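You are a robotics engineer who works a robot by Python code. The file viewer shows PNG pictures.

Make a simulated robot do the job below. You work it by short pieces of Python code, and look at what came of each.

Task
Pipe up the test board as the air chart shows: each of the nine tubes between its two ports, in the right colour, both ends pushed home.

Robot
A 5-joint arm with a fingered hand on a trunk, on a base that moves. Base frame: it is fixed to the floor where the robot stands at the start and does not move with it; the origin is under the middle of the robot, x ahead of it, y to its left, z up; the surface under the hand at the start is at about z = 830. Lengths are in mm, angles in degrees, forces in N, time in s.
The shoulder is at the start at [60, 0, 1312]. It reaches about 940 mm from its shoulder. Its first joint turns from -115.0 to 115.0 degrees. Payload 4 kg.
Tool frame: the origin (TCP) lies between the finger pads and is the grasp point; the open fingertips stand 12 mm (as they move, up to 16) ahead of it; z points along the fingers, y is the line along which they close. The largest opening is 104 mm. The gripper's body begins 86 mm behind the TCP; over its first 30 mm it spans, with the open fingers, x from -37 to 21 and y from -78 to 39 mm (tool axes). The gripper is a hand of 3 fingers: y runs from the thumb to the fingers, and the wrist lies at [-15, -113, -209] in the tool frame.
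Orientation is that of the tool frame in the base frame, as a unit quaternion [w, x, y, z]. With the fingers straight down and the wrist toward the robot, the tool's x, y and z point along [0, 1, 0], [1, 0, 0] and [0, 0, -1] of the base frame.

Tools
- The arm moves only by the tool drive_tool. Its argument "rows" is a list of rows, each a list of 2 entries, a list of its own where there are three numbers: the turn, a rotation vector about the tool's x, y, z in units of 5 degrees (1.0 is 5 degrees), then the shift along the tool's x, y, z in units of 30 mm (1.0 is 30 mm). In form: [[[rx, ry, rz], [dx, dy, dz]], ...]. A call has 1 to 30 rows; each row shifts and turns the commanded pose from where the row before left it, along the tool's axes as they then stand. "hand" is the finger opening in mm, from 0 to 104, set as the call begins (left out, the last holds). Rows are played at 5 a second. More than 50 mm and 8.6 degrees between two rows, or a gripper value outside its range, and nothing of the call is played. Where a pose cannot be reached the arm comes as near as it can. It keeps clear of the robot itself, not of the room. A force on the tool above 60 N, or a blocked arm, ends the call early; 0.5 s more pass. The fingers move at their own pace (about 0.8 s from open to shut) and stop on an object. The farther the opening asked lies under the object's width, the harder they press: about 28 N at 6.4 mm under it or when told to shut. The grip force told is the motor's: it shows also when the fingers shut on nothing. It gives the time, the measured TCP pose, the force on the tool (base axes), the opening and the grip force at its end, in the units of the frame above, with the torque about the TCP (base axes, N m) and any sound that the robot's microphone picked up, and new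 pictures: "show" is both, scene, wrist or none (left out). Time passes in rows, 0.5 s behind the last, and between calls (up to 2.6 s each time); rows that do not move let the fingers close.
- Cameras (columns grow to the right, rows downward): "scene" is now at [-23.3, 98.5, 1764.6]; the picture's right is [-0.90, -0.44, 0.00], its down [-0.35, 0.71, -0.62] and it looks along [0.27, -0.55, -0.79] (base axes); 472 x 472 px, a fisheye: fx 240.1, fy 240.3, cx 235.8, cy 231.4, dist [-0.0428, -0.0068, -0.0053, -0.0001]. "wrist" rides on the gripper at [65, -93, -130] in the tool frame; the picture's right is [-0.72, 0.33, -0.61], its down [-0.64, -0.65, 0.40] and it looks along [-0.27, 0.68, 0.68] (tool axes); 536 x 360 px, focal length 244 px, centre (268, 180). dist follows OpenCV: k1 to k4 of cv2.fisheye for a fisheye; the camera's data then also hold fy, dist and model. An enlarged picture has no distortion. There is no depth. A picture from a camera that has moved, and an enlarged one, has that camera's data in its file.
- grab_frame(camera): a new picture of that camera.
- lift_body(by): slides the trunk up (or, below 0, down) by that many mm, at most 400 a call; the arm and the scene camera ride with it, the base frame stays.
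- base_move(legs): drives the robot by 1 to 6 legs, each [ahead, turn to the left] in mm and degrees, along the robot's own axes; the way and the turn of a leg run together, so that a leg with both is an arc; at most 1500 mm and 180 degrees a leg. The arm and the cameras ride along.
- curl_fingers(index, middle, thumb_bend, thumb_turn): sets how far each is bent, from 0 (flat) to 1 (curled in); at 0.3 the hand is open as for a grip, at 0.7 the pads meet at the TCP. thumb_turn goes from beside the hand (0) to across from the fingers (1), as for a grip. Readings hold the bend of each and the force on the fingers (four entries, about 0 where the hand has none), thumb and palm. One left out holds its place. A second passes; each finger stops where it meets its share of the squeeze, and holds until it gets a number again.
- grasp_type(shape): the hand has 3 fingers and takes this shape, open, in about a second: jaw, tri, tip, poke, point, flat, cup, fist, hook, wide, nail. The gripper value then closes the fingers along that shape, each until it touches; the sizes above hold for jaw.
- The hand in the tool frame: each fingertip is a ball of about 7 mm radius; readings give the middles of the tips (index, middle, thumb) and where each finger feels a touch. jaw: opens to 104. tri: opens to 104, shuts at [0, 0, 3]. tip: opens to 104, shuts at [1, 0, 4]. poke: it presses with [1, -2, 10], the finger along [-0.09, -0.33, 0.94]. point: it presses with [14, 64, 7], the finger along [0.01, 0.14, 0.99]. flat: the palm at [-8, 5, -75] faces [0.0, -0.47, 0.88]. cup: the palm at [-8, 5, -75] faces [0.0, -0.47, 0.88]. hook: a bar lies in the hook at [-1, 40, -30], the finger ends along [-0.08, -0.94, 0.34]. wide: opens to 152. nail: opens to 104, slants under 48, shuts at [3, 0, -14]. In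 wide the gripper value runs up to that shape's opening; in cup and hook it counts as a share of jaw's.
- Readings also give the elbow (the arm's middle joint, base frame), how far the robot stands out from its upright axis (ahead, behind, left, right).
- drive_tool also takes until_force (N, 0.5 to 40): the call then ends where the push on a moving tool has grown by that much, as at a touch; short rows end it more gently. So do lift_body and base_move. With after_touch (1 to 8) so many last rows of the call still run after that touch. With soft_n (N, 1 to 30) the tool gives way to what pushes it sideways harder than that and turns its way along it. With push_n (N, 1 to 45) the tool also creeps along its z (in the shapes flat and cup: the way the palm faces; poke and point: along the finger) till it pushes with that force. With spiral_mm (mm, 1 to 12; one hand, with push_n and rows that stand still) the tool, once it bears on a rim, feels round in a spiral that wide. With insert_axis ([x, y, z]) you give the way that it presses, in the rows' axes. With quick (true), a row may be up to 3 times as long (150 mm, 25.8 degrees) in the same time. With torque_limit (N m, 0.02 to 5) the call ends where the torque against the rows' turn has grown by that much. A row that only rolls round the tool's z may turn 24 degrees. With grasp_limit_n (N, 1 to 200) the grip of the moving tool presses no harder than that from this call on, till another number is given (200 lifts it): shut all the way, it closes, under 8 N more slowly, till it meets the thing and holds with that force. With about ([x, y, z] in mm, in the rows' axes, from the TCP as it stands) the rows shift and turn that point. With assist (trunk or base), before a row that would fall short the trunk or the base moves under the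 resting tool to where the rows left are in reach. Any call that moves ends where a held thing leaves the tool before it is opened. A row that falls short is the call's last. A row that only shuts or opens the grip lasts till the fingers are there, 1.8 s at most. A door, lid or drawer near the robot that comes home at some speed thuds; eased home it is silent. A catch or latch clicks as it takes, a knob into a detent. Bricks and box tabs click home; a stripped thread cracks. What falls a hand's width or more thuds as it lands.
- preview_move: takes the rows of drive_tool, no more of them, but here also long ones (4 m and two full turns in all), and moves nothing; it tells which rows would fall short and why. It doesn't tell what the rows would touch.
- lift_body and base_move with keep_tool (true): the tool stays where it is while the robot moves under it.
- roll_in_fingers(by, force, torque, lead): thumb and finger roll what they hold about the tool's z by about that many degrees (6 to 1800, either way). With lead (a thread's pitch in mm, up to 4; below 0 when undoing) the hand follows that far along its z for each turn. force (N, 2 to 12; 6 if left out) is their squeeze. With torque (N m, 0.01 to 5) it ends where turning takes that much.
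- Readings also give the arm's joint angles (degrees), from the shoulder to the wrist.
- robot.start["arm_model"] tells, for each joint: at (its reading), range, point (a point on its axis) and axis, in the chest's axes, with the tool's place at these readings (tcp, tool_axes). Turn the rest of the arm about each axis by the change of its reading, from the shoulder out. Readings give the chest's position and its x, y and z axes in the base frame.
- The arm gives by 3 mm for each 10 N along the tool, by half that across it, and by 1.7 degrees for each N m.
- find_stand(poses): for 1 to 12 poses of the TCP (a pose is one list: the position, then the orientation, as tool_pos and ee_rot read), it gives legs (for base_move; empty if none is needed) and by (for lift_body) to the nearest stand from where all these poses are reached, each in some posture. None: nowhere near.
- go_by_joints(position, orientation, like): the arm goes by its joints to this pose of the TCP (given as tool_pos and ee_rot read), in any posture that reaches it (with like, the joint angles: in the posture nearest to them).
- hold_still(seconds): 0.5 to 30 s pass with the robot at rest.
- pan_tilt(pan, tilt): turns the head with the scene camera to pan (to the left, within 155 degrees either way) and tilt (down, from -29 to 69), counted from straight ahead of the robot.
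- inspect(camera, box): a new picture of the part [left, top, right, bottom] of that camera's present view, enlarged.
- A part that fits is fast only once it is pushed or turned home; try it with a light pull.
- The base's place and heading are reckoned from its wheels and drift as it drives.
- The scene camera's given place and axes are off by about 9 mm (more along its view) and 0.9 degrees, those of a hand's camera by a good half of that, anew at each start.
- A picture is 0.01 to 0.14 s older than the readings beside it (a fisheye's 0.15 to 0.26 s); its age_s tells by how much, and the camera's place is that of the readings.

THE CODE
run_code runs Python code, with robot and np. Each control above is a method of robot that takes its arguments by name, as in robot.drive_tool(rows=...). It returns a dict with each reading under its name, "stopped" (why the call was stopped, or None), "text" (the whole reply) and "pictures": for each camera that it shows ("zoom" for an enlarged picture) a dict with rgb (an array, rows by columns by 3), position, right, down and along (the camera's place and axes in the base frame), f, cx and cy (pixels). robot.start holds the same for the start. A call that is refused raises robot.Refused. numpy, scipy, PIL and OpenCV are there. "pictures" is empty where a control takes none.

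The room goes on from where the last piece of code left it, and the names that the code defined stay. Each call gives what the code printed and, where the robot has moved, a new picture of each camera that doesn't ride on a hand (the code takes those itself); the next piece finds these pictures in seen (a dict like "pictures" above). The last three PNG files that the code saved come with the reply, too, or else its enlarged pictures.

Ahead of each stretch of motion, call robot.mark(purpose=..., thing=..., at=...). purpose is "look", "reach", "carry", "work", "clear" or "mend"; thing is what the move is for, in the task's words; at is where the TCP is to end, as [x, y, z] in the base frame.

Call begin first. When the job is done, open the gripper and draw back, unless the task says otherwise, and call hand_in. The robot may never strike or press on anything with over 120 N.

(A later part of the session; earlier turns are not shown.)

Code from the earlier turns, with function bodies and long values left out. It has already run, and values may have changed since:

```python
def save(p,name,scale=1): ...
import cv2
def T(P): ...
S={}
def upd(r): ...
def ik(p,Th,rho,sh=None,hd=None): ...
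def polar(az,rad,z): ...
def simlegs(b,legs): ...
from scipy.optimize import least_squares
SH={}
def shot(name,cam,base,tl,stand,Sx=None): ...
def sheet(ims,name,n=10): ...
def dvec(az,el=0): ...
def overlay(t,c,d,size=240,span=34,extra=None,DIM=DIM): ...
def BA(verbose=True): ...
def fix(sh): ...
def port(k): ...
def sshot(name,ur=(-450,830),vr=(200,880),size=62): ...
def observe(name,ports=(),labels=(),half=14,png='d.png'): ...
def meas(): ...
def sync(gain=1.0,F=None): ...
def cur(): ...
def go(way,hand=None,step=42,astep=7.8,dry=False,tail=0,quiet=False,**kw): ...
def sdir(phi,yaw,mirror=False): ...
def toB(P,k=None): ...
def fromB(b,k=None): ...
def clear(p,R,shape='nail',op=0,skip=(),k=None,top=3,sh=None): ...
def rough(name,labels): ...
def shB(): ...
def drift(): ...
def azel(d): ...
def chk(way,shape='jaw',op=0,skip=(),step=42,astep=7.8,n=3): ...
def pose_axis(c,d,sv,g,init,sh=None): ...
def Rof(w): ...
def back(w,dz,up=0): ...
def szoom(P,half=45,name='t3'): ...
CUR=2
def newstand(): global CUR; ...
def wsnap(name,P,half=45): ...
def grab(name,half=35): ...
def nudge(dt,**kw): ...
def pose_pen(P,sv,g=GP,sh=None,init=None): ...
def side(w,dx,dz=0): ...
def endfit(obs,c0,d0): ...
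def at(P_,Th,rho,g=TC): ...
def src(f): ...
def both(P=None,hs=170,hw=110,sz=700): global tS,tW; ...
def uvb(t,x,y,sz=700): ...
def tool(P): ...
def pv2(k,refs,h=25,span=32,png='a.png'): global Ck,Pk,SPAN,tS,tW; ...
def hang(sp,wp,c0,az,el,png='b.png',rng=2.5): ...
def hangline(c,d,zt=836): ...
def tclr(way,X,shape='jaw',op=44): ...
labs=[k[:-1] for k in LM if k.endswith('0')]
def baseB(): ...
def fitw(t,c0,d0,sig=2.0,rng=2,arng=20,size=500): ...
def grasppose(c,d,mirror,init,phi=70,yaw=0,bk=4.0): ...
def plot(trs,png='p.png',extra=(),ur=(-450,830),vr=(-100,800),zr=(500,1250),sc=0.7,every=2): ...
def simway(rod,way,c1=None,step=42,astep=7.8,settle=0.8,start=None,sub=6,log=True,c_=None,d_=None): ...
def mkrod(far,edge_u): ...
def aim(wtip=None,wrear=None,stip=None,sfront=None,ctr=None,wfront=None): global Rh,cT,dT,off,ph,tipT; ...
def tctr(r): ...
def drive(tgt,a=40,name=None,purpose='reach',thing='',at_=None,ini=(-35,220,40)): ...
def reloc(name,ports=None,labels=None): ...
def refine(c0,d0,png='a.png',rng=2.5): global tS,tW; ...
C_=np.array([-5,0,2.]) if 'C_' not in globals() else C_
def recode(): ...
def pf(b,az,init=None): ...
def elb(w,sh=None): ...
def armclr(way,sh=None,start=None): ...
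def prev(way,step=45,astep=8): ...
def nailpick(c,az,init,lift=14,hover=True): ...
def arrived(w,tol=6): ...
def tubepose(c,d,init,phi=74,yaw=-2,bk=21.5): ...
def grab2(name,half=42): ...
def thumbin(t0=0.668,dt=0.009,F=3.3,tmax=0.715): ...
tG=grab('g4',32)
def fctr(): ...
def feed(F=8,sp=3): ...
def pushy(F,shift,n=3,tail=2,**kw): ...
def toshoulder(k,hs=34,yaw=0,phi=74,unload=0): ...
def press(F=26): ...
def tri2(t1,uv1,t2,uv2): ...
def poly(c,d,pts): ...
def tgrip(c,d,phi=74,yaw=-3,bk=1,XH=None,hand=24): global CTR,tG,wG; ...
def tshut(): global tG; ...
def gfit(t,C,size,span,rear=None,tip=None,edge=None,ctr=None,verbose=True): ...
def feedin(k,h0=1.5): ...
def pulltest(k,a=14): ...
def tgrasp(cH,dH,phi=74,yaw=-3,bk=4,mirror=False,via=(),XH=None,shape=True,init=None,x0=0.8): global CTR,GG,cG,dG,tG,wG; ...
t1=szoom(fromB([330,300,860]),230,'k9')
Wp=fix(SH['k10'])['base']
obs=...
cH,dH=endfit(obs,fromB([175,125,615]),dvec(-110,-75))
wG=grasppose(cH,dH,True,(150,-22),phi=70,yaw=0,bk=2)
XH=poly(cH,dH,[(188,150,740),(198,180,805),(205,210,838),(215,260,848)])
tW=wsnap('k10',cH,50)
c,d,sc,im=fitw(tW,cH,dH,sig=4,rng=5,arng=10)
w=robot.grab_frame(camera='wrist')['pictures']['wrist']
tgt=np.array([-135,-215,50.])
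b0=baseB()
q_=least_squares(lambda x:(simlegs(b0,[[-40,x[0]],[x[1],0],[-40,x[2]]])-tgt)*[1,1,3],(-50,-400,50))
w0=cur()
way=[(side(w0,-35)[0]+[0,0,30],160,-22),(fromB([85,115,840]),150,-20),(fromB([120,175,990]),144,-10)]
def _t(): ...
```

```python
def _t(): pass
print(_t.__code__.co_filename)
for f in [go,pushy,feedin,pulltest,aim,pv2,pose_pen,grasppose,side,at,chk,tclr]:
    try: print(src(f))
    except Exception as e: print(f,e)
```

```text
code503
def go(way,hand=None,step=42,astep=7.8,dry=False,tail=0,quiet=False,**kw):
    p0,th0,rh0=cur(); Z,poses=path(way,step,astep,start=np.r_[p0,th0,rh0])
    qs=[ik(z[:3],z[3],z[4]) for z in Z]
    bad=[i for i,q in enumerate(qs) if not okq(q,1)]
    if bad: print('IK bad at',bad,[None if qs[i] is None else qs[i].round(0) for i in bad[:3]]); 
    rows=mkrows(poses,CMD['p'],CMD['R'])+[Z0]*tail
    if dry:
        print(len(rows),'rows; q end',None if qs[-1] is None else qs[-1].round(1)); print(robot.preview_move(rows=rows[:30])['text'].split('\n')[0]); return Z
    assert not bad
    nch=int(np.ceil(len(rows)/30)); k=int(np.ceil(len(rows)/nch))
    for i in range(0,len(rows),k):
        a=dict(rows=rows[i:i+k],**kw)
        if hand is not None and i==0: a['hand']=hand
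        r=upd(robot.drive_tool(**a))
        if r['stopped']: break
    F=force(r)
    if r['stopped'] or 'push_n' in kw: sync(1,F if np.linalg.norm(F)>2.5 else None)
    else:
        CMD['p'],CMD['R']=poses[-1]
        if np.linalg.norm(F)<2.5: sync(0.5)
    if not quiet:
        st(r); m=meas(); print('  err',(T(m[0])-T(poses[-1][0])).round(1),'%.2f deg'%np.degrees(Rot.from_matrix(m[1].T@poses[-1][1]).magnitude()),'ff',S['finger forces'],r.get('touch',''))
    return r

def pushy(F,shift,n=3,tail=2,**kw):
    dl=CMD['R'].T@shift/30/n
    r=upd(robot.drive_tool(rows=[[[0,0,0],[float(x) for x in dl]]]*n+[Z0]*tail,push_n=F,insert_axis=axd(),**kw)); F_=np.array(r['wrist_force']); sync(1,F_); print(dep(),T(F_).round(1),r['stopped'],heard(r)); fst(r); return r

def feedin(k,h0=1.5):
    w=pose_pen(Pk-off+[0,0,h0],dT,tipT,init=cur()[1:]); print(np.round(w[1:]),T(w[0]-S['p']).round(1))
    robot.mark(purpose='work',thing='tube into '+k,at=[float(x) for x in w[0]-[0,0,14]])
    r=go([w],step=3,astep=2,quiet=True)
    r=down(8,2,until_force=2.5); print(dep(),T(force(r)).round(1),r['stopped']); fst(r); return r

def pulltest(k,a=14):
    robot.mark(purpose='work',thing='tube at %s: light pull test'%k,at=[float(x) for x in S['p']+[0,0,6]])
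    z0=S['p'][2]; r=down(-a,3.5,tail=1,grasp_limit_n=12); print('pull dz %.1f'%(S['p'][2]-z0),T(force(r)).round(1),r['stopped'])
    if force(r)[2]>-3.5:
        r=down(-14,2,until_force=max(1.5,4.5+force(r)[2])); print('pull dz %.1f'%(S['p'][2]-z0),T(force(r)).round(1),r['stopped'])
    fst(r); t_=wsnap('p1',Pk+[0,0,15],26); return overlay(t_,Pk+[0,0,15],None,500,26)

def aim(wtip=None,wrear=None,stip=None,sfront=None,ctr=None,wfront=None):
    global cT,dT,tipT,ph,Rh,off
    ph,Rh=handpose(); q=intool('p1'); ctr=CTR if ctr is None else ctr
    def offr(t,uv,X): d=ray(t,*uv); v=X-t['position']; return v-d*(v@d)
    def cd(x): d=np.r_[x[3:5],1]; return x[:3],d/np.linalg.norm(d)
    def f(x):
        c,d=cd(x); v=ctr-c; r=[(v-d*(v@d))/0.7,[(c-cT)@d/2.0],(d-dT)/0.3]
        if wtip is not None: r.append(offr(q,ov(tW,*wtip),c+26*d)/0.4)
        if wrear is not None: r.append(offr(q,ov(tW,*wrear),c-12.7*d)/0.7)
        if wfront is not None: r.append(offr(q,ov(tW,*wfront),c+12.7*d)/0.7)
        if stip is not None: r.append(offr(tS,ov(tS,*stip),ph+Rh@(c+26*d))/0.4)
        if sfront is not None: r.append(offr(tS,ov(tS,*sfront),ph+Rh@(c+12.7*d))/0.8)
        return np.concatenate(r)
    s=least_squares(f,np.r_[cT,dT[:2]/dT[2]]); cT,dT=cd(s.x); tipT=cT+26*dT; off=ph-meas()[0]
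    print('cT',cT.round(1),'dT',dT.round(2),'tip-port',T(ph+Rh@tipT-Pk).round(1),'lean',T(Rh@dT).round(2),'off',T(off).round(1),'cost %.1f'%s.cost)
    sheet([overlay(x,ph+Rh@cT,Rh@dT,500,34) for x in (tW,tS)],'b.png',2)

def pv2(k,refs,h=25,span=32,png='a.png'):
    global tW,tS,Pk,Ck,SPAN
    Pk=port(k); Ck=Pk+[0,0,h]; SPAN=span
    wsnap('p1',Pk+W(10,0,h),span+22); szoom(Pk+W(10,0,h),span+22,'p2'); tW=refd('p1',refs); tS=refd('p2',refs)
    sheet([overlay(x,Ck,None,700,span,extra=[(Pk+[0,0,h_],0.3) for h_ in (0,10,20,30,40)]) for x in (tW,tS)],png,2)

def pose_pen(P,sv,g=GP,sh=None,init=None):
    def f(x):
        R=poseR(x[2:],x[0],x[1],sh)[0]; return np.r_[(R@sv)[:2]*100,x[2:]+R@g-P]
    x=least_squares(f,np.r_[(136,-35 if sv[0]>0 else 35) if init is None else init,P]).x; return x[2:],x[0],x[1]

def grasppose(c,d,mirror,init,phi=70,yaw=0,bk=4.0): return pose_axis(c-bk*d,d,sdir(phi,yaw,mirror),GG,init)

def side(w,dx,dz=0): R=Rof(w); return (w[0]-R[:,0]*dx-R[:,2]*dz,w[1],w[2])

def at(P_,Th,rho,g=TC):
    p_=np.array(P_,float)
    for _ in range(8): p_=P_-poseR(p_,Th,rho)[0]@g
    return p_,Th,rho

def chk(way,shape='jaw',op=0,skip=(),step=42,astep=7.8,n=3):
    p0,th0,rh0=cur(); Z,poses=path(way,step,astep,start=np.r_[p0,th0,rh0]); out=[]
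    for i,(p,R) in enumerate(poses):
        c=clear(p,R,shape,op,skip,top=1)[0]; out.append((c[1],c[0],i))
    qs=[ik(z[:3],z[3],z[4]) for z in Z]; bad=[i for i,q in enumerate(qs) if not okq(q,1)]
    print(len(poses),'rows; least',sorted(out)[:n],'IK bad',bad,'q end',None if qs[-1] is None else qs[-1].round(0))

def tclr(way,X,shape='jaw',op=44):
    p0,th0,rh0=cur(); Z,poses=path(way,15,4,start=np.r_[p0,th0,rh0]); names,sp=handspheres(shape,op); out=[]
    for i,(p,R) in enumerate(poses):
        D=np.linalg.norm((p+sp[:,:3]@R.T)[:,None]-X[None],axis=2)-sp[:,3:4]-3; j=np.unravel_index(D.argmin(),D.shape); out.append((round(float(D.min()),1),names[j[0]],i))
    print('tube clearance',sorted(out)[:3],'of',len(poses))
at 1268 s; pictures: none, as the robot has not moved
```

```python
from PIL import Image
b=robot.grab_frame(camera='scene')['pictures']['scene']
Image.fromarray(cv2.resize(np.asarray(b['rgb']),(944,944),interpolation=cv2.INTER_CUBIC)).save('a.png')
print(cur(), toB(S['p']), baseB(), shB())
print([ (toB(w[0]).round(),w[1:]) for w in way])
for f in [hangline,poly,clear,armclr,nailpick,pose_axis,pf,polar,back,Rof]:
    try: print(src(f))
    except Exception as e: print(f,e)
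```

```text
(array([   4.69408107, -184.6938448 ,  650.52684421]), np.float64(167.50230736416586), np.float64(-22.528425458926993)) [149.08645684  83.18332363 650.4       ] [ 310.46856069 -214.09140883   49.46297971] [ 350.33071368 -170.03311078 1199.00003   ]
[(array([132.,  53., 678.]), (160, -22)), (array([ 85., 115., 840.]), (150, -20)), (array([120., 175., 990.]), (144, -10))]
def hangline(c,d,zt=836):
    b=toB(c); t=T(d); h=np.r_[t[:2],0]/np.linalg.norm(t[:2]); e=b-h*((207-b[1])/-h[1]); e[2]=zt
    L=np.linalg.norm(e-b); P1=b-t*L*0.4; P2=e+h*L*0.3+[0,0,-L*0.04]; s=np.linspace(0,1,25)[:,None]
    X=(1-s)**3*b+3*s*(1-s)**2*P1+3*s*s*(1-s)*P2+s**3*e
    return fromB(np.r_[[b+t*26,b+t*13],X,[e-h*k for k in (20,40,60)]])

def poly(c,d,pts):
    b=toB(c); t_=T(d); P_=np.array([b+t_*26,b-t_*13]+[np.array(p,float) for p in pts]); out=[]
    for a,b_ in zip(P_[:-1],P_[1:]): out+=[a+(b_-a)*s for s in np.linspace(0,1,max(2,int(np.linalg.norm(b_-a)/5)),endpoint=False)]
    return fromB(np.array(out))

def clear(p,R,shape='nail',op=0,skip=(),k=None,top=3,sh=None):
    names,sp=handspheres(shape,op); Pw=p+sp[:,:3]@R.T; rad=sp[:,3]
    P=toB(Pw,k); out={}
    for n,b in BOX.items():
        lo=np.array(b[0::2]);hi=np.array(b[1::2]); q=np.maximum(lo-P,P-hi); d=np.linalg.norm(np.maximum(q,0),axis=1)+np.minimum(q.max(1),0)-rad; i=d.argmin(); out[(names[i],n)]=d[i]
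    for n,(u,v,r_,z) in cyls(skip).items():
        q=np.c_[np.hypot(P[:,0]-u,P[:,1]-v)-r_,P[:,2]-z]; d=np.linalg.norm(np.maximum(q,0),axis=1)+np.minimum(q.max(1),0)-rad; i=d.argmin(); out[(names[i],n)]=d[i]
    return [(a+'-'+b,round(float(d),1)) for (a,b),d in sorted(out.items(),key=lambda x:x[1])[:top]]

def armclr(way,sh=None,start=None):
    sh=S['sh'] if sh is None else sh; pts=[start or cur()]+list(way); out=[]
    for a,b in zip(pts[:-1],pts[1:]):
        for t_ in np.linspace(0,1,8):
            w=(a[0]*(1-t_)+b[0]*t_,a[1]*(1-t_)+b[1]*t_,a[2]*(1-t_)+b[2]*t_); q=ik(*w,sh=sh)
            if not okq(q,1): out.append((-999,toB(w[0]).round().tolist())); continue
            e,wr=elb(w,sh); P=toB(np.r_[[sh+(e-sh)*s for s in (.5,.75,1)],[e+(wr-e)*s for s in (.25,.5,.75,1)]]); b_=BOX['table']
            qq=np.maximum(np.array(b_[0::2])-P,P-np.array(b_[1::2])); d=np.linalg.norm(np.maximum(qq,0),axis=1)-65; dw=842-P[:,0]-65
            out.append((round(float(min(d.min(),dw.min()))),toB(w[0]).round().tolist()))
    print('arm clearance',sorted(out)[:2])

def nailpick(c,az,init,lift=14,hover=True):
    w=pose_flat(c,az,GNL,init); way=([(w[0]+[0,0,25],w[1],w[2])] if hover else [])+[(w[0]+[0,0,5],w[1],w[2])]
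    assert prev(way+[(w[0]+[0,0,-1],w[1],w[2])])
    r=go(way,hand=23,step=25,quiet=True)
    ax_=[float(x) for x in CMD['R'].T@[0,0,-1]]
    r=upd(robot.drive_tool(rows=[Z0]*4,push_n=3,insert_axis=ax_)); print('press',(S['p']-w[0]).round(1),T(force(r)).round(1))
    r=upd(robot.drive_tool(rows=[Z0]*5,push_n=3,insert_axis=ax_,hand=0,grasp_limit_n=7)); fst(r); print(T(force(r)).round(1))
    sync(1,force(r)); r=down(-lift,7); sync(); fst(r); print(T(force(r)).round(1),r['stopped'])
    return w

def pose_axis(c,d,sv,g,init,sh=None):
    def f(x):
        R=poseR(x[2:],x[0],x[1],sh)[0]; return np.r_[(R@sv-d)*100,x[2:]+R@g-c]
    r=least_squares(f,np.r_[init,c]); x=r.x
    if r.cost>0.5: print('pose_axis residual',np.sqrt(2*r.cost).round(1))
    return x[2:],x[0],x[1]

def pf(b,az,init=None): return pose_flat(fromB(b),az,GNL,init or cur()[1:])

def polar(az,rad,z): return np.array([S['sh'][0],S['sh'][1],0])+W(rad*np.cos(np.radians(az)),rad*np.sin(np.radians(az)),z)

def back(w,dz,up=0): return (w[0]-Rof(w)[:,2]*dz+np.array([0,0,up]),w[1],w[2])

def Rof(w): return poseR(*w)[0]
at 1268 s; pictures: a.png
```

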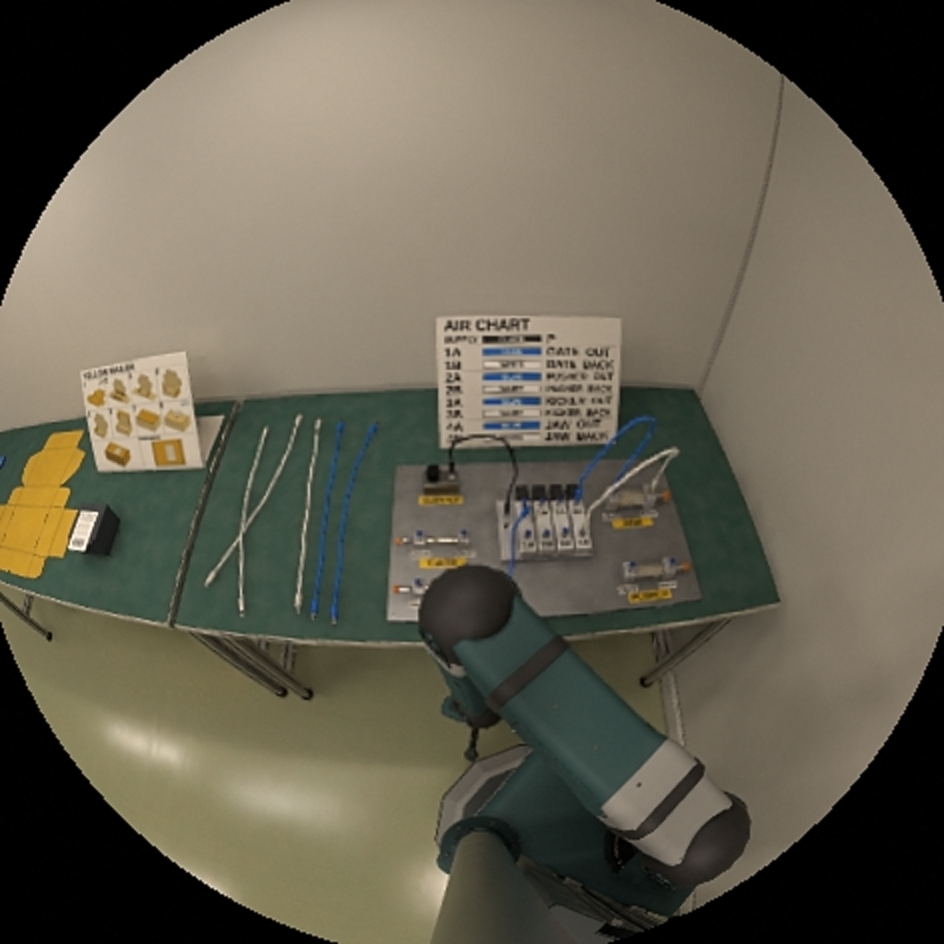

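```python
import contextlib,io
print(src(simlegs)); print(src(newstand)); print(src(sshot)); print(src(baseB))
chk(way,'jaw',32); armclr(way); assert prev(way)
b0=baseB(); tgt=np.array([-135,-215,50.])
q_=least_squares(lambda x:(simlegs(b0,[[-40,x[0]],[x[1],0],[-40,x[2]]])-tgt)*[1,1,3],(-50,-400,50)); print(q_.x)
legs=[[-40,q_.x[0]],[q_.x[1],0],[-40,q_.x[2]]]
for i in range(1,4): print(simlegs(b0,legs[:i]))
print({k:S[k] for k in S if k in ('extent','stands_out')}, list(S.keys()))
```

```text
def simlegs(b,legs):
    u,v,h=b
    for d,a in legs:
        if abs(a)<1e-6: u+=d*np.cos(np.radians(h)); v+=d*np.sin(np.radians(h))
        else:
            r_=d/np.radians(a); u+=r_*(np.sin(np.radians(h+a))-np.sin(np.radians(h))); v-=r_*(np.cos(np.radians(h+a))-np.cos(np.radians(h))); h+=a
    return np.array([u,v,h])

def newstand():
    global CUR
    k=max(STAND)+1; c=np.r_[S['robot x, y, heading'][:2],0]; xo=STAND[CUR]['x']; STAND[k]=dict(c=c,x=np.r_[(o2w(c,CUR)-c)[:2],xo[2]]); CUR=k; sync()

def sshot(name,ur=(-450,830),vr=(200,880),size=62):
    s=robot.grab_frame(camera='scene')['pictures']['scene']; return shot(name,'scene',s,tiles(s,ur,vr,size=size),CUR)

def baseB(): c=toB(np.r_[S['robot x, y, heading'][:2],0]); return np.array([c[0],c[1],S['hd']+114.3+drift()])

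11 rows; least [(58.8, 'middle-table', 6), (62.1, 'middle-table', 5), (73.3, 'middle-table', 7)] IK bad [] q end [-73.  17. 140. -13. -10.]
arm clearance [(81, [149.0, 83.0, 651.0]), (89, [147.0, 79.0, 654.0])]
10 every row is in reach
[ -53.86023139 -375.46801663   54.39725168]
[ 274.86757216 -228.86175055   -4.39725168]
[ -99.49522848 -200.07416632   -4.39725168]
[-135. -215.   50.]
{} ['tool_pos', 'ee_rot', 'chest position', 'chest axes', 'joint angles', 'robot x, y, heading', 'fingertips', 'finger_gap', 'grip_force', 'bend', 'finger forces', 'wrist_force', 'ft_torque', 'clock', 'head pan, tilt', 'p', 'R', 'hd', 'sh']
at 1268 s; pictures: scene
```

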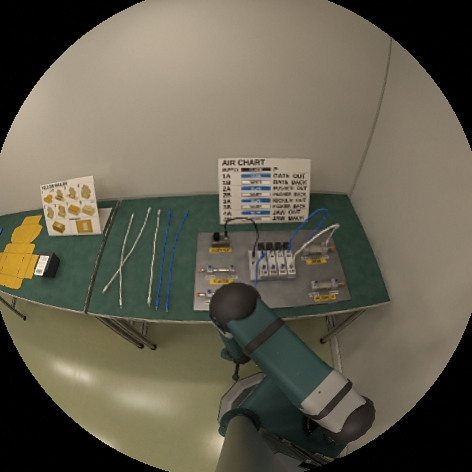

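```python
robot.mark(purpose='clear',thing='blue tube (hanging end)',at=[float(x) for x in way[-1][0]])
r=go(way,quiet=True); print(r['stopped'],arrived(way[-1]))
assert arrived(way[-1]) and not r['stopped']
robot.mark(purpose='reach',thing='blue tube for GATE OUT - 1A',at=[float(x) for x in fromB([185,118,650])])
r=drive(np.array([-135,-215,50.]),a=-40,ini=(-50,-400,50))
print(baseB(),shB(),toB(S['p']),S['head pan, tilt'])
```

```text
None True
[[-40, -54], [-375, 0], [-40, 54]]
None
[-123.18380961 -206.75439728   49.46297971] [ -85.39753954 -161.46912659 1198.98204   ] [-313.41359167  184.62076802  991.1       ] [37.9 50. ]
at 1278 s; pictures: scene
```

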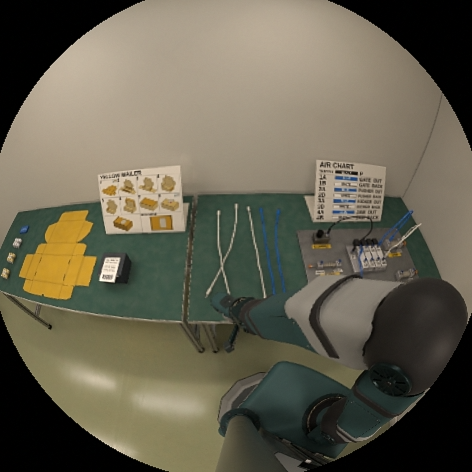

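```python
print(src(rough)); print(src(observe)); print(labs)
print(cur(), S['joint angles'])
w1=(polar(95,420,1010),150,-10); w2=(polar(60,400,985),158,-10); w3=(polar(30,420,900),162,-15)
way=[w1,w2,w3]
for w in way: print(toB(w[0]).round(),ik(*w).round())
chk(way,'jaw',32); armclr(way); prev(way)
```

```text
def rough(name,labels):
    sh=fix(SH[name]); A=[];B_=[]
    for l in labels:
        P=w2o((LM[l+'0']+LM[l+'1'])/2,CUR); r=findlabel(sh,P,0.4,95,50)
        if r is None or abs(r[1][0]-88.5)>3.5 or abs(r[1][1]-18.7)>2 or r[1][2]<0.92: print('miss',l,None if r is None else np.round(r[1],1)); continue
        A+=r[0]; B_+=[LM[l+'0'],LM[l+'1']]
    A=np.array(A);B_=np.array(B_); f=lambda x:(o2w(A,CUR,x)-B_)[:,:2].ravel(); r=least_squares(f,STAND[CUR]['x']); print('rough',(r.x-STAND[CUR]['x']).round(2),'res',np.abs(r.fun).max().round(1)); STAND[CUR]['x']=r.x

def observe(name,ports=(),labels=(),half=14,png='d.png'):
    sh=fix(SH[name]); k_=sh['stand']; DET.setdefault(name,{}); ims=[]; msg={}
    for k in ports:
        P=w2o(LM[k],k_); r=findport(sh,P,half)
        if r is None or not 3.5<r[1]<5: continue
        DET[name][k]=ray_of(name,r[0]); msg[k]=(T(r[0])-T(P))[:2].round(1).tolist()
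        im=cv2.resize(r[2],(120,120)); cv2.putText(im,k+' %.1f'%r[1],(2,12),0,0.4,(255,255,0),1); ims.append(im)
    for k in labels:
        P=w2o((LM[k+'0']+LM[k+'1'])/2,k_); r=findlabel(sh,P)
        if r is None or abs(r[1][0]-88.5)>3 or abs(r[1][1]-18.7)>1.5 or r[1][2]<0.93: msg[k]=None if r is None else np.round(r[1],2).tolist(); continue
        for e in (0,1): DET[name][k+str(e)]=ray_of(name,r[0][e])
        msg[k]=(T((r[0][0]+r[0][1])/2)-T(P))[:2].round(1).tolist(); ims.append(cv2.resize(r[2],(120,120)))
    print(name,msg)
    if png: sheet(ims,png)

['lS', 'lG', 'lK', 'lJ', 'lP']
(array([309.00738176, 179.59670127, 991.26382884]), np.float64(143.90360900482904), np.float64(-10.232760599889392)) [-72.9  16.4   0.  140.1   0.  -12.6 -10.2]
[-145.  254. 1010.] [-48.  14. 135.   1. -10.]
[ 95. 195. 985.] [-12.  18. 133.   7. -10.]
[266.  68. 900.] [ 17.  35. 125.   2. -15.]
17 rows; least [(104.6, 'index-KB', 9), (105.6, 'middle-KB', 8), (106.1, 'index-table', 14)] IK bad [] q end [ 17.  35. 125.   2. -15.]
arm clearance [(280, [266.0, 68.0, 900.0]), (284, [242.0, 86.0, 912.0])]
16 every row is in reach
at 1278 s; pictures: scene
```

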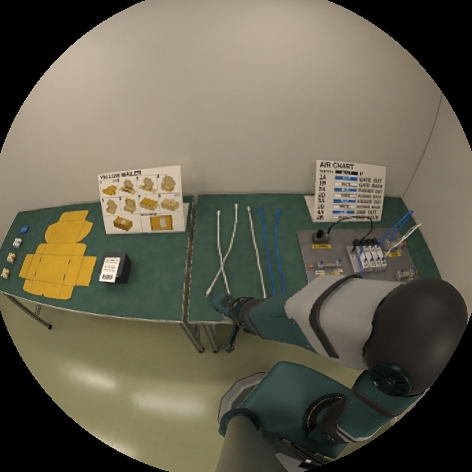

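```python
w3=(polar(31,410,880),162,-15); w4=(polar(31,410,770),165,-18)
way=[w1,w2,w3,w4]; chk(way,'jaw',32); armclr(way); assert prev(way)
r=go(way,quiet=True); print(r['stopped'],arrived(way[-1]))
r=upd(robot.pan_tilt(pan=8,tilt=50))
reloc('r11')
with contextlib.redirect_stdout(io.StringIO()): BA()
print(baseB(),shB(),toB(S['p']),drift())
```

```text
20 rows; least [(74.9, 'palm-table', 19), (78.5, 'palm-table', 18), (85.5, 'index-table', 17)] IK bad [] q end [ 16.  57. 116.  -8. -18.]
arm clearance [(169, [254.0, 69.0, 770.0]), (182, [254.0, 69.0, 786.0])]
19 every row is in reach
None True
rough [-1.33 13.33  0.21] res 0.3
r11 {'1A': [-0.1, -0.0], '2A': [-0.1, -0.0], '3A': [-0.1, -0.1], '1B': [-0.2, -0.0], '2B': [-0.3, -0.1], '3B': [-0.3, -0.1], 'GB': [-1.2, -0.1], 'GO': [-1.2, -0.0], 'KB': [0.3, 0.1], 'KO': [0.3, -0.0], 'PO': [-1.4, -0.0], 'PB': [-1.4, 0.0], 'lS': [0.1, -0.1], 'lG': [0.1, 0.0], 'lK': [0.1, 0.0], 'lJ': [-0.2, -0.1], 'lP': [-0.1, 0.1]}
[-135.61906718 -213.56091039   49.54924236] [ -97.86978272 -168.51508734 1199.        ] [239.92397644  63.21958456 770.7       ] 3.349242360607075
at 1284 s; pictures: scene, d.png
```

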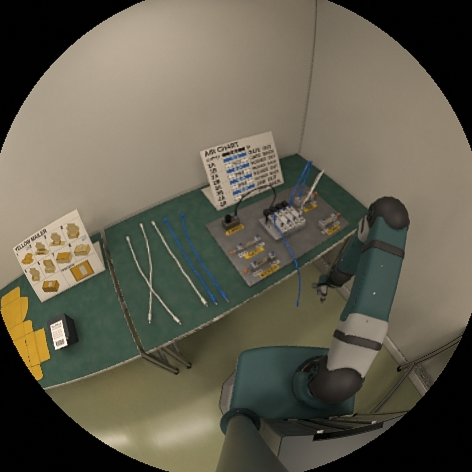

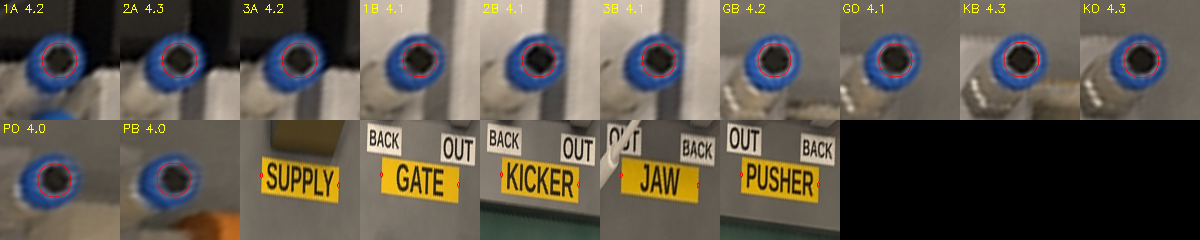

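```python
P=fromB([175,110,660])
tS=szoom(P,90,'k9'); tW=wsnap('k10',P,110)
sheet([cv2.resize(np.asarray(tS['rgb']),(700,700),interpolation=cv2.INTER_CUBIC),cv2.resize(np.asarray(tW['rgb']),(700,700),interpolation=cv2.INTER_CUBIC)],'a.png',2)
t2=szoom(fromB([220,330,850]),220,'k11'); Image.fromarray(cv2.resize(np.asarray(t2['rgb']),(900,900),interpolation=cv2.INTER_CUBIC)).save('b.png')
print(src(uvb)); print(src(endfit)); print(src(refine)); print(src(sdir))
```

```text
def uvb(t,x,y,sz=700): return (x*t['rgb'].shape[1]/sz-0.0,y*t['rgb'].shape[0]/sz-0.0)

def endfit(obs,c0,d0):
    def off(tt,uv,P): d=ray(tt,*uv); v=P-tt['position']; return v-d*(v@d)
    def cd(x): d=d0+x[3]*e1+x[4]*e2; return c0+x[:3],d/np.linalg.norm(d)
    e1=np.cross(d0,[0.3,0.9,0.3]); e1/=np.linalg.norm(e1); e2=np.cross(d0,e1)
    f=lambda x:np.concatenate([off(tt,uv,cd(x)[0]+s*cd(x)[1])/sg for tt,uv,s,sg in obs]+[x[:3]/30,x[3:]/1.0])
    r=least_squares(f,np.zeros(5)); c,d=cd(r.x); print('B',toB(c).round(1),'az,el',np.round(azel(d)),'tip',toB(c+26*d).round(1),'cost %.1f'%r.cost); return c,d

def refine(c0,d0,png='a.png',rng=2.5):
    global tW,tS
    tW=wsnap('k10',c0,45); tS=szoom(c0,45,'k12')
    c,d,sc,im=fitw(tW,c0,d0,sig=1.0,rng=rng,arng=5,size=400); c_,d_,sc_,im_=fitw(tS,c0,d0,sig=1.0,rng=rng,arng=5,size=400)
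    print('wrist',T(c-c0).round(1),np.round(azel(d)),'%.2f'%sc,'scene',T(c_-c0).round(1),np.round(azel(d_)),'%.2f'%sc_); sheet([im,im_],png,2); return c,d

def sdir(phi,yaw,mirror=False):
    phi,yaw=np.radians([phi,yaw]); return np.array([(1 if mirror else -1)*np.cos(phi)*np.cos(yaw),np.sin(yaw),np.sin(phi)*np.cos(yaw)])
at 1284 s; pictures: a.png, b.png
```

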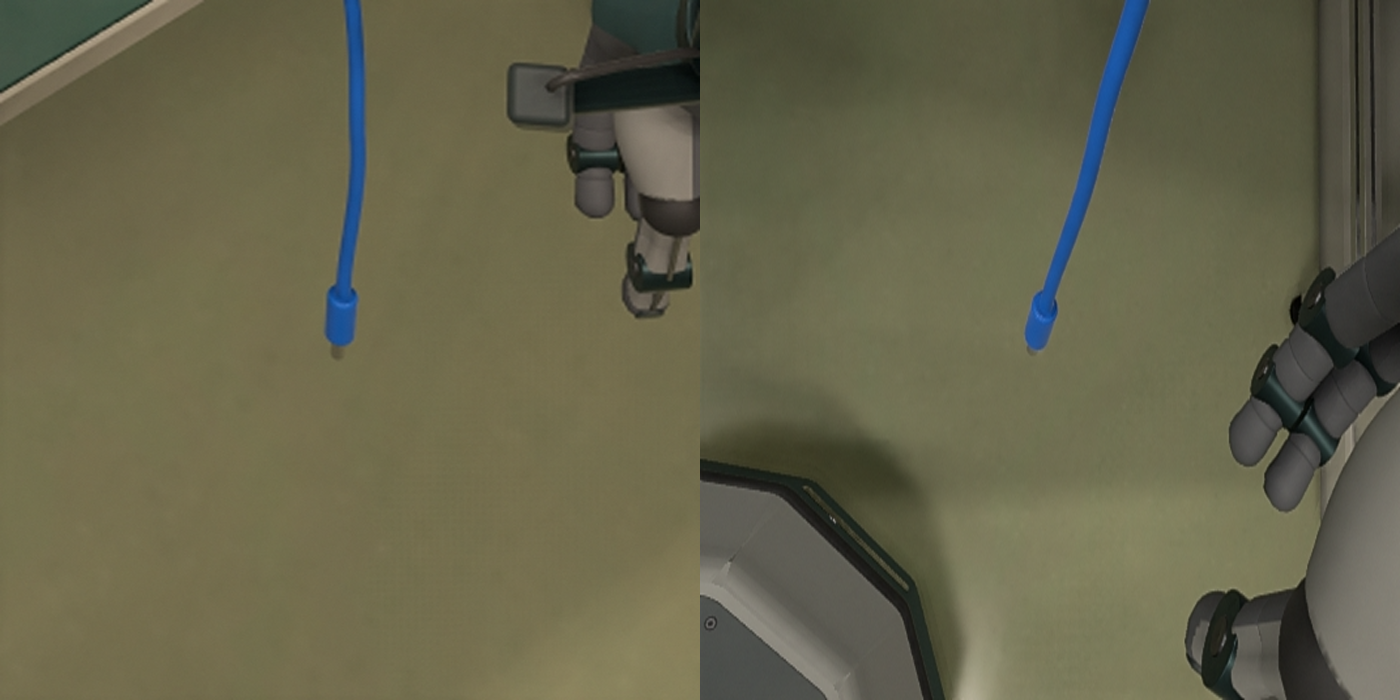

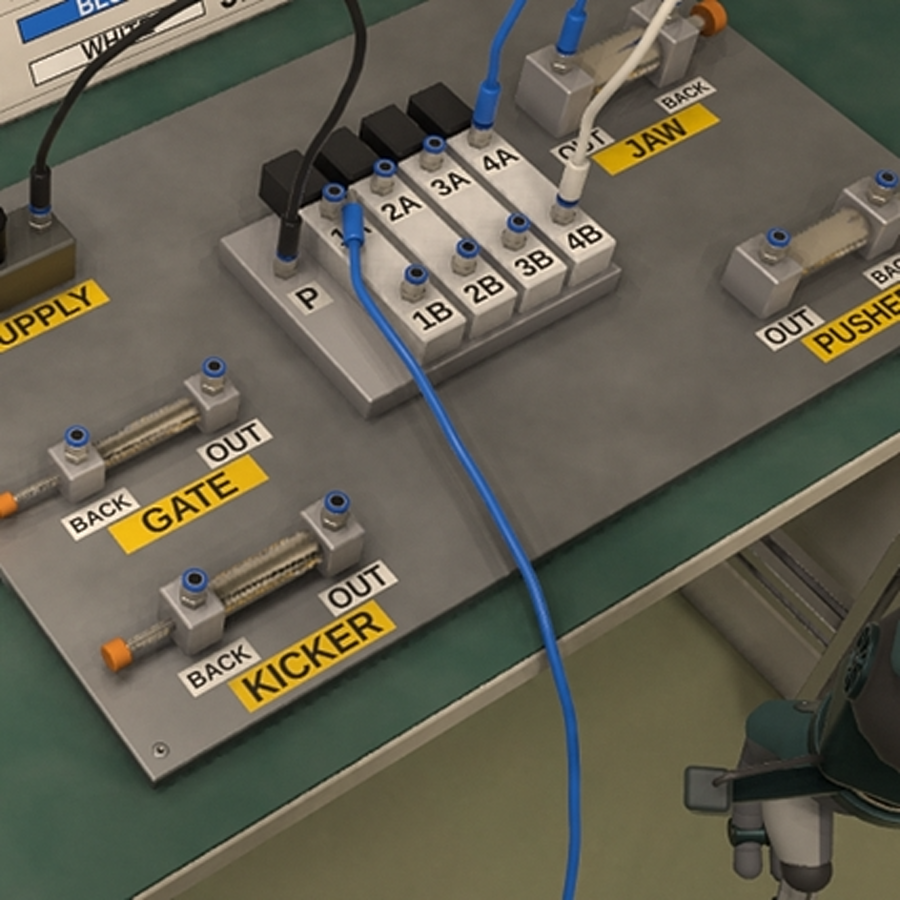

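```python
cH,dH=hang([(337,354),(340,338),(343,294)],[(1032,351),(1036,341),(1045,303)],[175,110,660],-100,-75)
print(toB(cH),T(dH),azel(dH))
XH=hangline(cH,dH); print(toB(XH[::4]).round())
for phi,yaw in ((74,-3),(70,-3)):
    GG=np.array([0.8,0.8,3.8]); wG=grasppose(cH,dH,False,cur()[1:],phi=phi,yaw=yaw,bk=1); print(np.round(wG[1:]),ik(*wG).round(),clear(wG[0],Rof(wG),'jaw',30,top=2)); tclr([side(wG,36),wG],XH,op=28)
```

```text
B [190.1 121.2 641.8] az,el [-104.  -72.] tip [188.7 113.4 617. ] cost 6.1
B [189.9 120.9 642.9] az,el [-101.2  -75.5] scores [np.float64(1.1), np.float64(1.08)]
[189.86202121 120.9133321  642.89425085] [-0.04853946 -0.24480244 -0.96835721] (np.float64(-101.2151500285573), np.float64(-75.54803487571964))
[[189. 115. 618.]
 [191. 126. 664.]
 [193. 134. 707.]
 [194. 143. 748.]
 [196. 154. 785.]
 [200. 170. 814.]
 [204. 193. 832.]
 [215. 246. 836.]]
[149.  10.] [  7.  80. 110. -41.  10.] [('palm-table', 63.0), ('cam-board', 111.8)]
tube clearance [(3.5, 'palm', 12), (10.0, 'palm', 11), (21.9, 'index', 10)] of 13
[148.  16.] [  8.  81. 111. -44.  16.] [('cam-table', 67.7), ('cam-board', 111.6)]
tube clearance [(9.1, 'palm', 13), (15.1, 'palm', 12), (21.8, 'index', 11)] of 14
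at 1284 s; pictures: b.png
```

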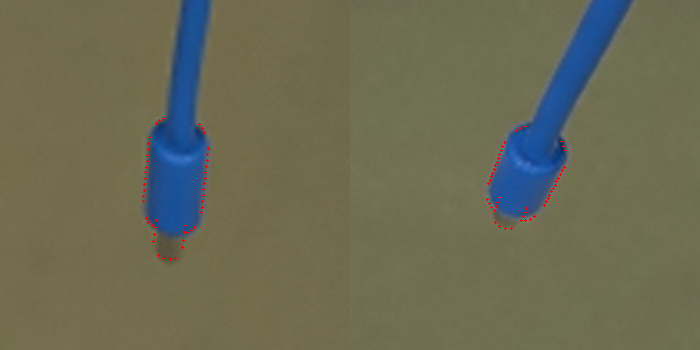

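```python
wG=grasppose(cH,dH,False,cur()[1:],phi=71,yaw=-3,bk=1)
robot.mark(purpose='reach',thing='blue tube for GATE OUT - 1A, first end',at=[float(x) for x in wG[0]])
via=[side(wG,60,20)]
tclr(via+[side(wG,36),wG],XH,op=28)
r=tgrasp(cH,dH,phi=71,yaw=-3,bk=1,via=via,XH=XH,shape=False)
```

```text
tube clearance [(7.7, 'palm', 16), (13.5, 'palm', 15), (21.4, 'index', 14)] of 17
[148.  15.] [  8.  80. 111. -43.  15.] [('cam-table', 67.6)]
7 rows; least [(83.8, 'palm-table', 0), (90.6, 'cam-table', 6), (91.7, 'palm-table', 1)] IK bad [] q end [ 13.  81. 111. -44.  15.]
tube clearance [(7.7, 'palm', 16), (13.5, 'palm', 15), (21.4, 'index', 14)] of 17
8 every row is in reach
wrist [-1.2  2.  -0.9] [-91. -76.] 0.99 scene [2.7 0.5 1.4] [-100.  -84.] 0.56
err [ 2.1 -2.3 -0.3]
t 1289.7 bend [0.71, 0.69, 0.68, 1.0] tips [[8.4, 2.6, 3.0], [-9.0, 7.6, 4.2], [1.0, -11.0, 3.5]] ff [1.1, 4.4, 4.9, 0.1] gap 1.4 grip 5.6 ([[4.4, 3.6, -0.7], [-6.1, 5.1, 5.0], [0.3, -5.2, 3.1]], None)
   axis pts [[0.4, 4.6, -4.4], [-1.9, 1.5, 6.1], [-0.4, 0.3, 2.7]]
t 1290.3 bend [0.71, 0.68, 0.68, 1.0] tips [[8.4, 2.6, 3.0], [-9.3, 7.8, 4.7], [1.0, -11.0, 3.5]] ff [1.5, 5.4, 6.2, 0.0] gap 0.2 grip 6.5 ([[4.7, 2.4, 1.0], [-5.7, 4.8, 5.0], [0.3, -4.8, 4.2]], None)
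   axis pts [[-0.2, 2.1, -1.7], [-1.4, 1.2, 5.4], [-0.3, 0.7, 4.8]]
at 1290 s; pictures: scene, b.png, a.png
```

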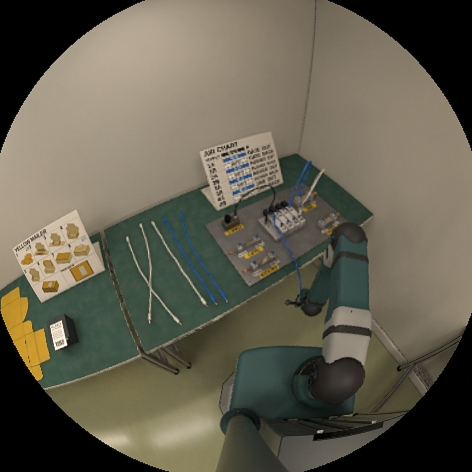

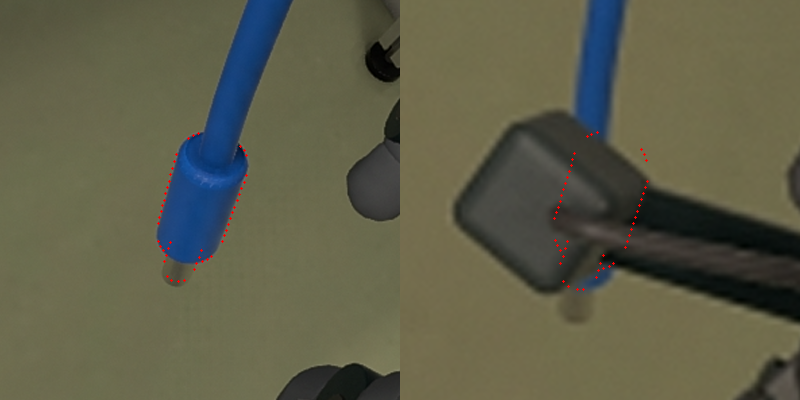

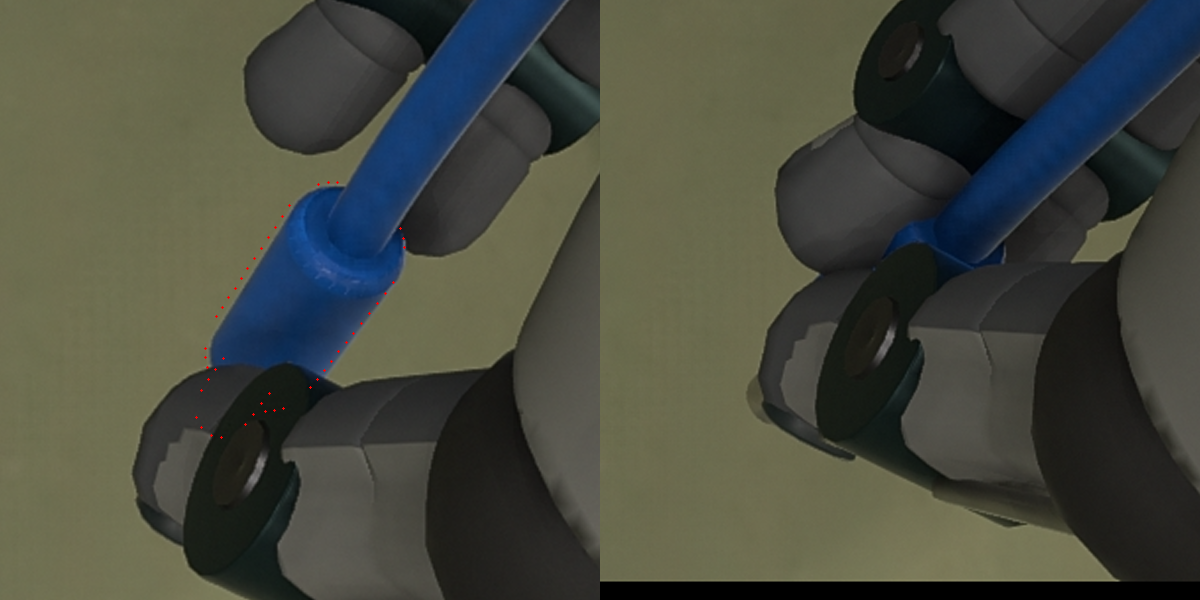

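```python
print(fctr().round(1),tctr(r).round(1))
CTR=(fctr()+tctr(r))/2; dT=meas()[1].T@dG; print(dT.round(2))
cT,dT=gfit(tG,C_,600,30,rear=(346,256),tip=(168,400)); tipT=cT+26*dT
sheet([overlay(tG,cT,dT,600,30)],'a.png',1)
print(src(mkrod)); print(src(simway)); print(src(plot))
```

```text
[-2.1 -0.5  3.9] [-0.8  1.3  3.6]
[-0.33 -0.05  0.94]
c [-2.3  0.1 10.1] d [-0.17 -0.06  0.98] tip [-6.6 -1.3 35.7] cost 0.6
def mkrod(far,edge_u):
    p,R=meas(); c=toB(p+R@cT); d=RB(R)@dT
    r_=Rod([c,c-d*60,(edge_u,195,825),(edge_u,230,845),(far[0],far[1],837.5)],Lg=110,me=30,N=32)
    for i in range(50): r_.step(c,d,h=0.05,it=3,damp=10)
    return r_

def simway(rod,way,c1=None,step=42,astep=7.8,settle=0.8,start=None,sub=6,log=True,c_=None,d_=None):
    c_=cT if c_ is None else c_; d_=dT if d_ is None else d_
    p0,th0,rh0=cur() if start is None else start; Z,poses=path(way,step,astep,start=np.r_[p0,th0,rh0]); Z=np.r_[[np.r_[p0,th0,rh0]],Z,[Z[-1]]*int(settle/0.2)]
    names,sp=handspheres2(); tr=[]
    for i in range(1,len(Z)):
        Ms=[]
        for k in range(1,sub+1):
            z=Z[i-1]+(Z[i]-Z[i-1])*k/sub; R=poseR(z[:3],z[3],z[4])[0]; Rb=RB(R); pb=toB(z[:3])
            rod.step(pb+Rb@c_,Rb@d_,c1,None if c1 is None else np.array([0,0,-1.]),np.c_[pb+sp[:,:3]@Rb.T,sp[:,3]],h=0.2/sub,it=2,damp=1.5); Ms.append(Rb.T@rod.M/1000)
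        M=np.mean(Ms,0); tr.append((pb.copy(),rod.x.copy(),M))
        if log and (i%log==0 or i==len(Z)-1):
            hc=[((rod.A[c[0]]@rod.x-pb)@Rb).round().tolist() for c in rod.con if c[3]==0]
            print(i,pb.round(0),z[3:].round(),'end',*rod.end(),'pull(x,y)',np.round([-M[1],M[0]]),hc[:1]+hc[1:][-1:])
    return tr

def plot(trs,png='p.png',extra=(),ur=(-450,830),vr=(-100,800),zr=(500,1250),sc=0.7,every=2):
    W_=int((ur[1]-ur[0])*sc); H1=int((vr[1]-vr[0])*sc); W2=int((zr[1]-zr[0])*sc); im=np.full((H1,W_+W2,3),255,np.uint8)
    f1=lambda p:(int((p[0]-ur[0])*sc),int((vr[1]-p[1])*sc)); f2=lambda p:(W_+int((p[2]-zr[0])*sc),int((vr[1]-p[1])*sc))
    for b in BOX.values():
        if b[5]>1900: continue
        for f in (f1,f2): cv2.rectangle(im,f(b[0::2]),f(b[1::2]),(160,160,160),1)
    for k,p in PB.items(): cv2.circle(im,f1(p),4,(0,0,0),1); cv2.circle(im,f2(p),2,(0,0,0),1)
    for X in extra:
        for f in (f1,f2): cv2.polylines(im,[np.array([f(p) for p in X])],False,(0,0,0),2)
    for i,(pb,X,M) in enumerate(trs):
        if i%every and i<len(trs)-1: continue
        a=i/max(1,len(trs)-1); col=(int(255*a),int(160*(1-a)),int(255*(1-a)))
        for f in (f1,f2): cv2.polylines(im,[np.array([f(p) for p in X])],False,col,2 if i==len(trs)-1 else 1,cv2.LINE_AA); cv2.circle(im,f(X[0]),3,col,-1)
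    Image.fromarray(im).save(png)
at 1290 s; pictures: a.png
```

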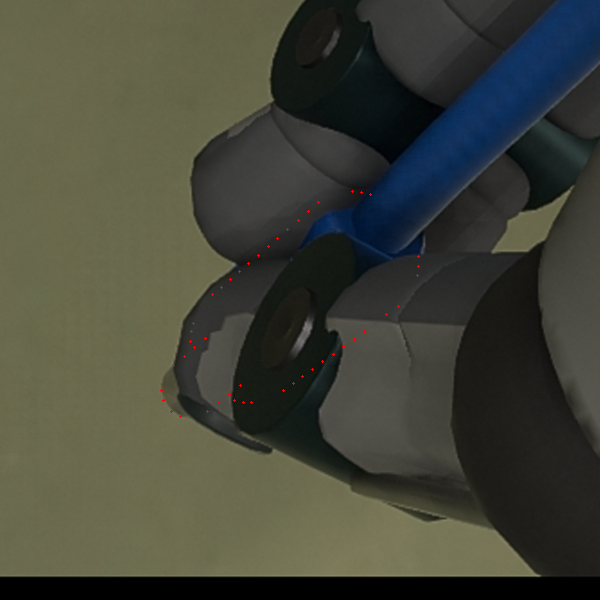

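```python
r=nudge([-2.8,0,4.2],hand=22,tail=3,quiet=True)
a=overlay(grab('g2',36),C_,None,600,30)
r=tshut(); sheet([a,overlay(tG,C_,None,600,30)],'a.png',2); print(C_)
```

```text
t 1293.1 bend [0.7, 0.69, 0.68, 1.0] tips [[9.0, 7.0, 3.9], [-8.9, 7.6, 3.4], [0.8, -11.2, 2.4]] ff [3.3, 4.4, 6.9, 0.1] gap 2.9 grip 7.6 ([[5.6, 5.7, 3.7], [-5.5, 3.9, 6.4], [0.2, -4.6, 3.3]], None)
   axis pts [[0.4, 3.7, 3.4], [-2.2, 0.4, 9.3], [-0.3, 0.9, 4.1]]
t 1293.7 bend [0.7, 0.69, 0.68, 1.0] tips [[9.0, 7.0, 3.9], [-8.9, 7.6, 3.4], [0.8, -11.2, 2.4]] ff [3.3, 4.4, 7.0, 0.0] gap 2.9 grip 7.4 ([[5.3, 4.2, 3.1], [-4.5, 3.8, 4.9], [-0.3, -5.4, 2.8]], None)
   axis pts [[0.9, 0.9, 2.1], [-0.4, 0.3, 6.3], [-1.3, 0.1, 3.2]]
[-2.   0.   6.8]
at 1294 s; pictures: scene, a.png
```

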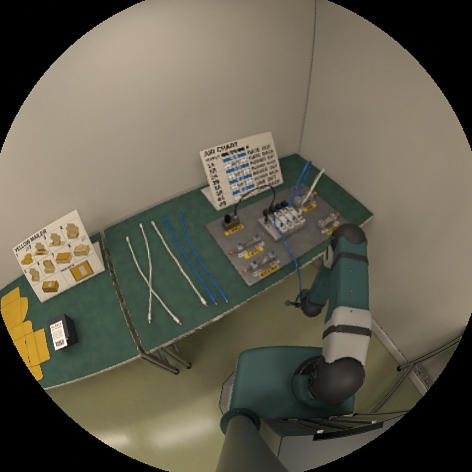

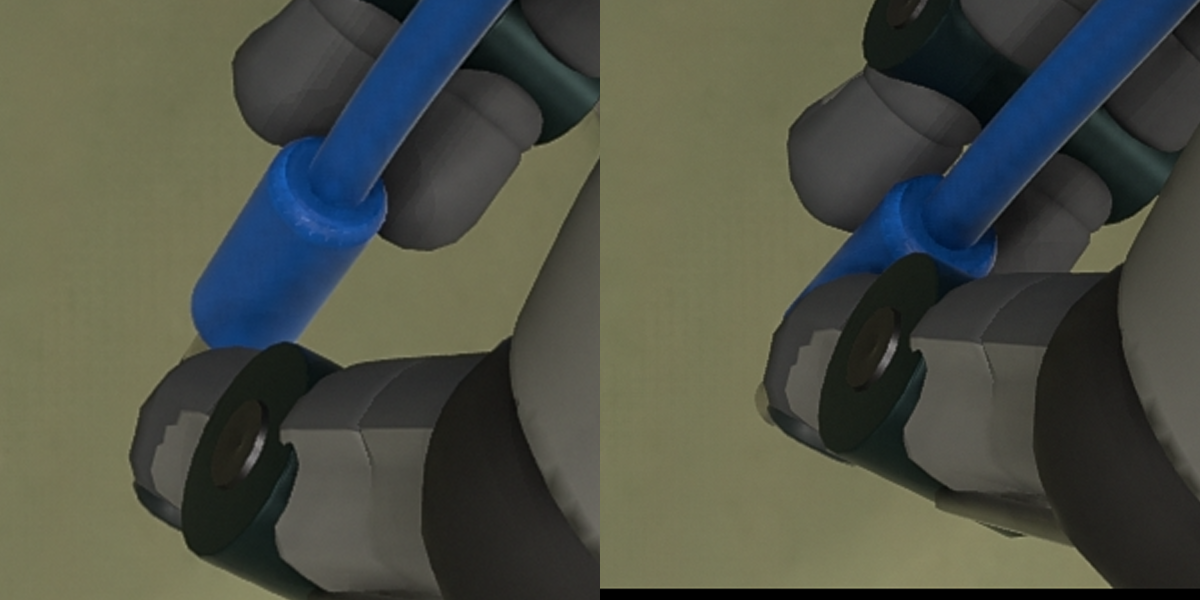

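```python
CTR=(fctr()+tctr(r))/2; print(CTR.round(1))
cT,dT=gfit(tG,C_,600,30,rear=(343,228),tip=(177,402)); tipT=cT+26*dT
wP=pose_pen(port('GO')+[0,0,16],dT,tipT,init=(140,10)); print(toB(wP[0]).round(),np.round(wP[1:]),ik(*wP).round(),clear(wP[0],Rof(wP),'jaw',0))
print(toB(cur()[0]).round(),np.round(cur()[1:]))
import copy
rod0=mkrod((267,449),205)
wayA=[(polar(35,420,760),150,10),(polar(24,430,950),148,0),(polar(20,430,1100),146,-10),(polar(18,430,1210),144,-15),(polar(20,440,1060),146,-15),(polar(33,500,1030),146,-15),(polar(52,600,1020),146,-5),(wP[0]+[0,0,70],wP[1],wP[2]),wP]
for w in wayA: print(toB(w[0]).round(),ik(*w).round() if ik(*w) is not None else None)
rod=copy.deepcopy(rod0); tr=simway(rod,wayA,log=3); plot(tr,'p.png')
```

```text
[0.1 0.4 3.3]
c [-0.5  0.   7.5] d [-0.23 -0.1   0.97] tip [-6.3 -2.5 32.7] cost 0.5
[140. 407. 935.] [136.  19.] [-16.  45. 104. -14.  19.] [('thumb-GO', 38.7), ('thumb-gate', 57.0), ('middle-Pt', 59.2)]
[191. 121. 642.] [147.  14.]
[231.  92. 760.] [ 14.  60. 123. -33.  10.]
[284.  29. 950.] [ 24.  25. 135. -12.   0.]
[ 297.    2. 1100.] [ 27.   2. 132.  12. -10.]
[ 302.  -12. 1210.] [ 29.  -9. 124.  29. -15.]
[ 306.    6. 1060.] [ 27.   9. 132.   5. -15.]
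[ 305.  128. 1030.] [ 14.  20. 122.   4. -15.]
[ 243.  325. 1020.] [ -5.  34. 101.  11.  -5.]
[ 140.  407. 1005.] [-16.  36. 106.  -6.  19.]
[140. 407. 935.] [-16.  45. 104. -14.  19.]
3 [225.  98. 738.] [150.  11.] end [267. 449. 839.] [74. -3.] pull(x,y) [-7. -6.] []
6 [261.  61. 851.] [149.   6.] end [267. 449. 839.] [74. -3.] pull(x,y) [10. -9.] []
9 [286.  25. 968.] [148.  -1.] end [267. 449. 839.] [74. -3.] pull(x,y) [48. 16.] []
12 [ 296.    3. 1091.] [146.  -9.] end [251. 385. 838.] [97. -8.] pull(x,y) [215.  95.] []
15 [ 303.  -12. 1205.] [144. -15.] end [279. 150. 840.] [ 89. -85.] pull(x,y) [46. 19.] []
18 [ 305.    0. 1081.] [146. -15.] end [273. 101. 698.] [-104.  -87.] pull(x,y) [45. 16.] []
21 [ 308.  104. 1033.] [146. -15.] end [281. 186. 644.] [-64. -86.] pull(x,y) [44. 21.] []
24 [ 281.  225. 1025.] [146. -12.] end [296. 159. 649.] [-64. -77.] pull(x,y) [45. 13.] []
27 [ 233.  340. 1019.] [146.  -3.] end [162. 192. 677.] [-169.  -81.] pull(x,y) [ 20. -40.] []
30 [140. 407. 998.] [136.  19.] end [194. 153. 712.] [-55. -65.] pull(x,y) [ 16. -48.] [[13.0, -29.0, -28.0], [13.0, -39.0, -28.0]]
33 [140. 407. 935.] [136.  19.] end [150. 151. 676.] [-77. -74.] pull(x,y) [ 14. -37.] [[15.0, -33.0, -37.0], [15.0, -43.0, -39.0]]
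36 [140. 407. 935.] [136.  19.] end [158. 155. 677.] [-63. -74.] pull(x,y) [ 14. -37.] [[15.0, -33.0, -37.0], [15.0, -43.0, -39.0]]
at 1294 s; pictures: p.png
```

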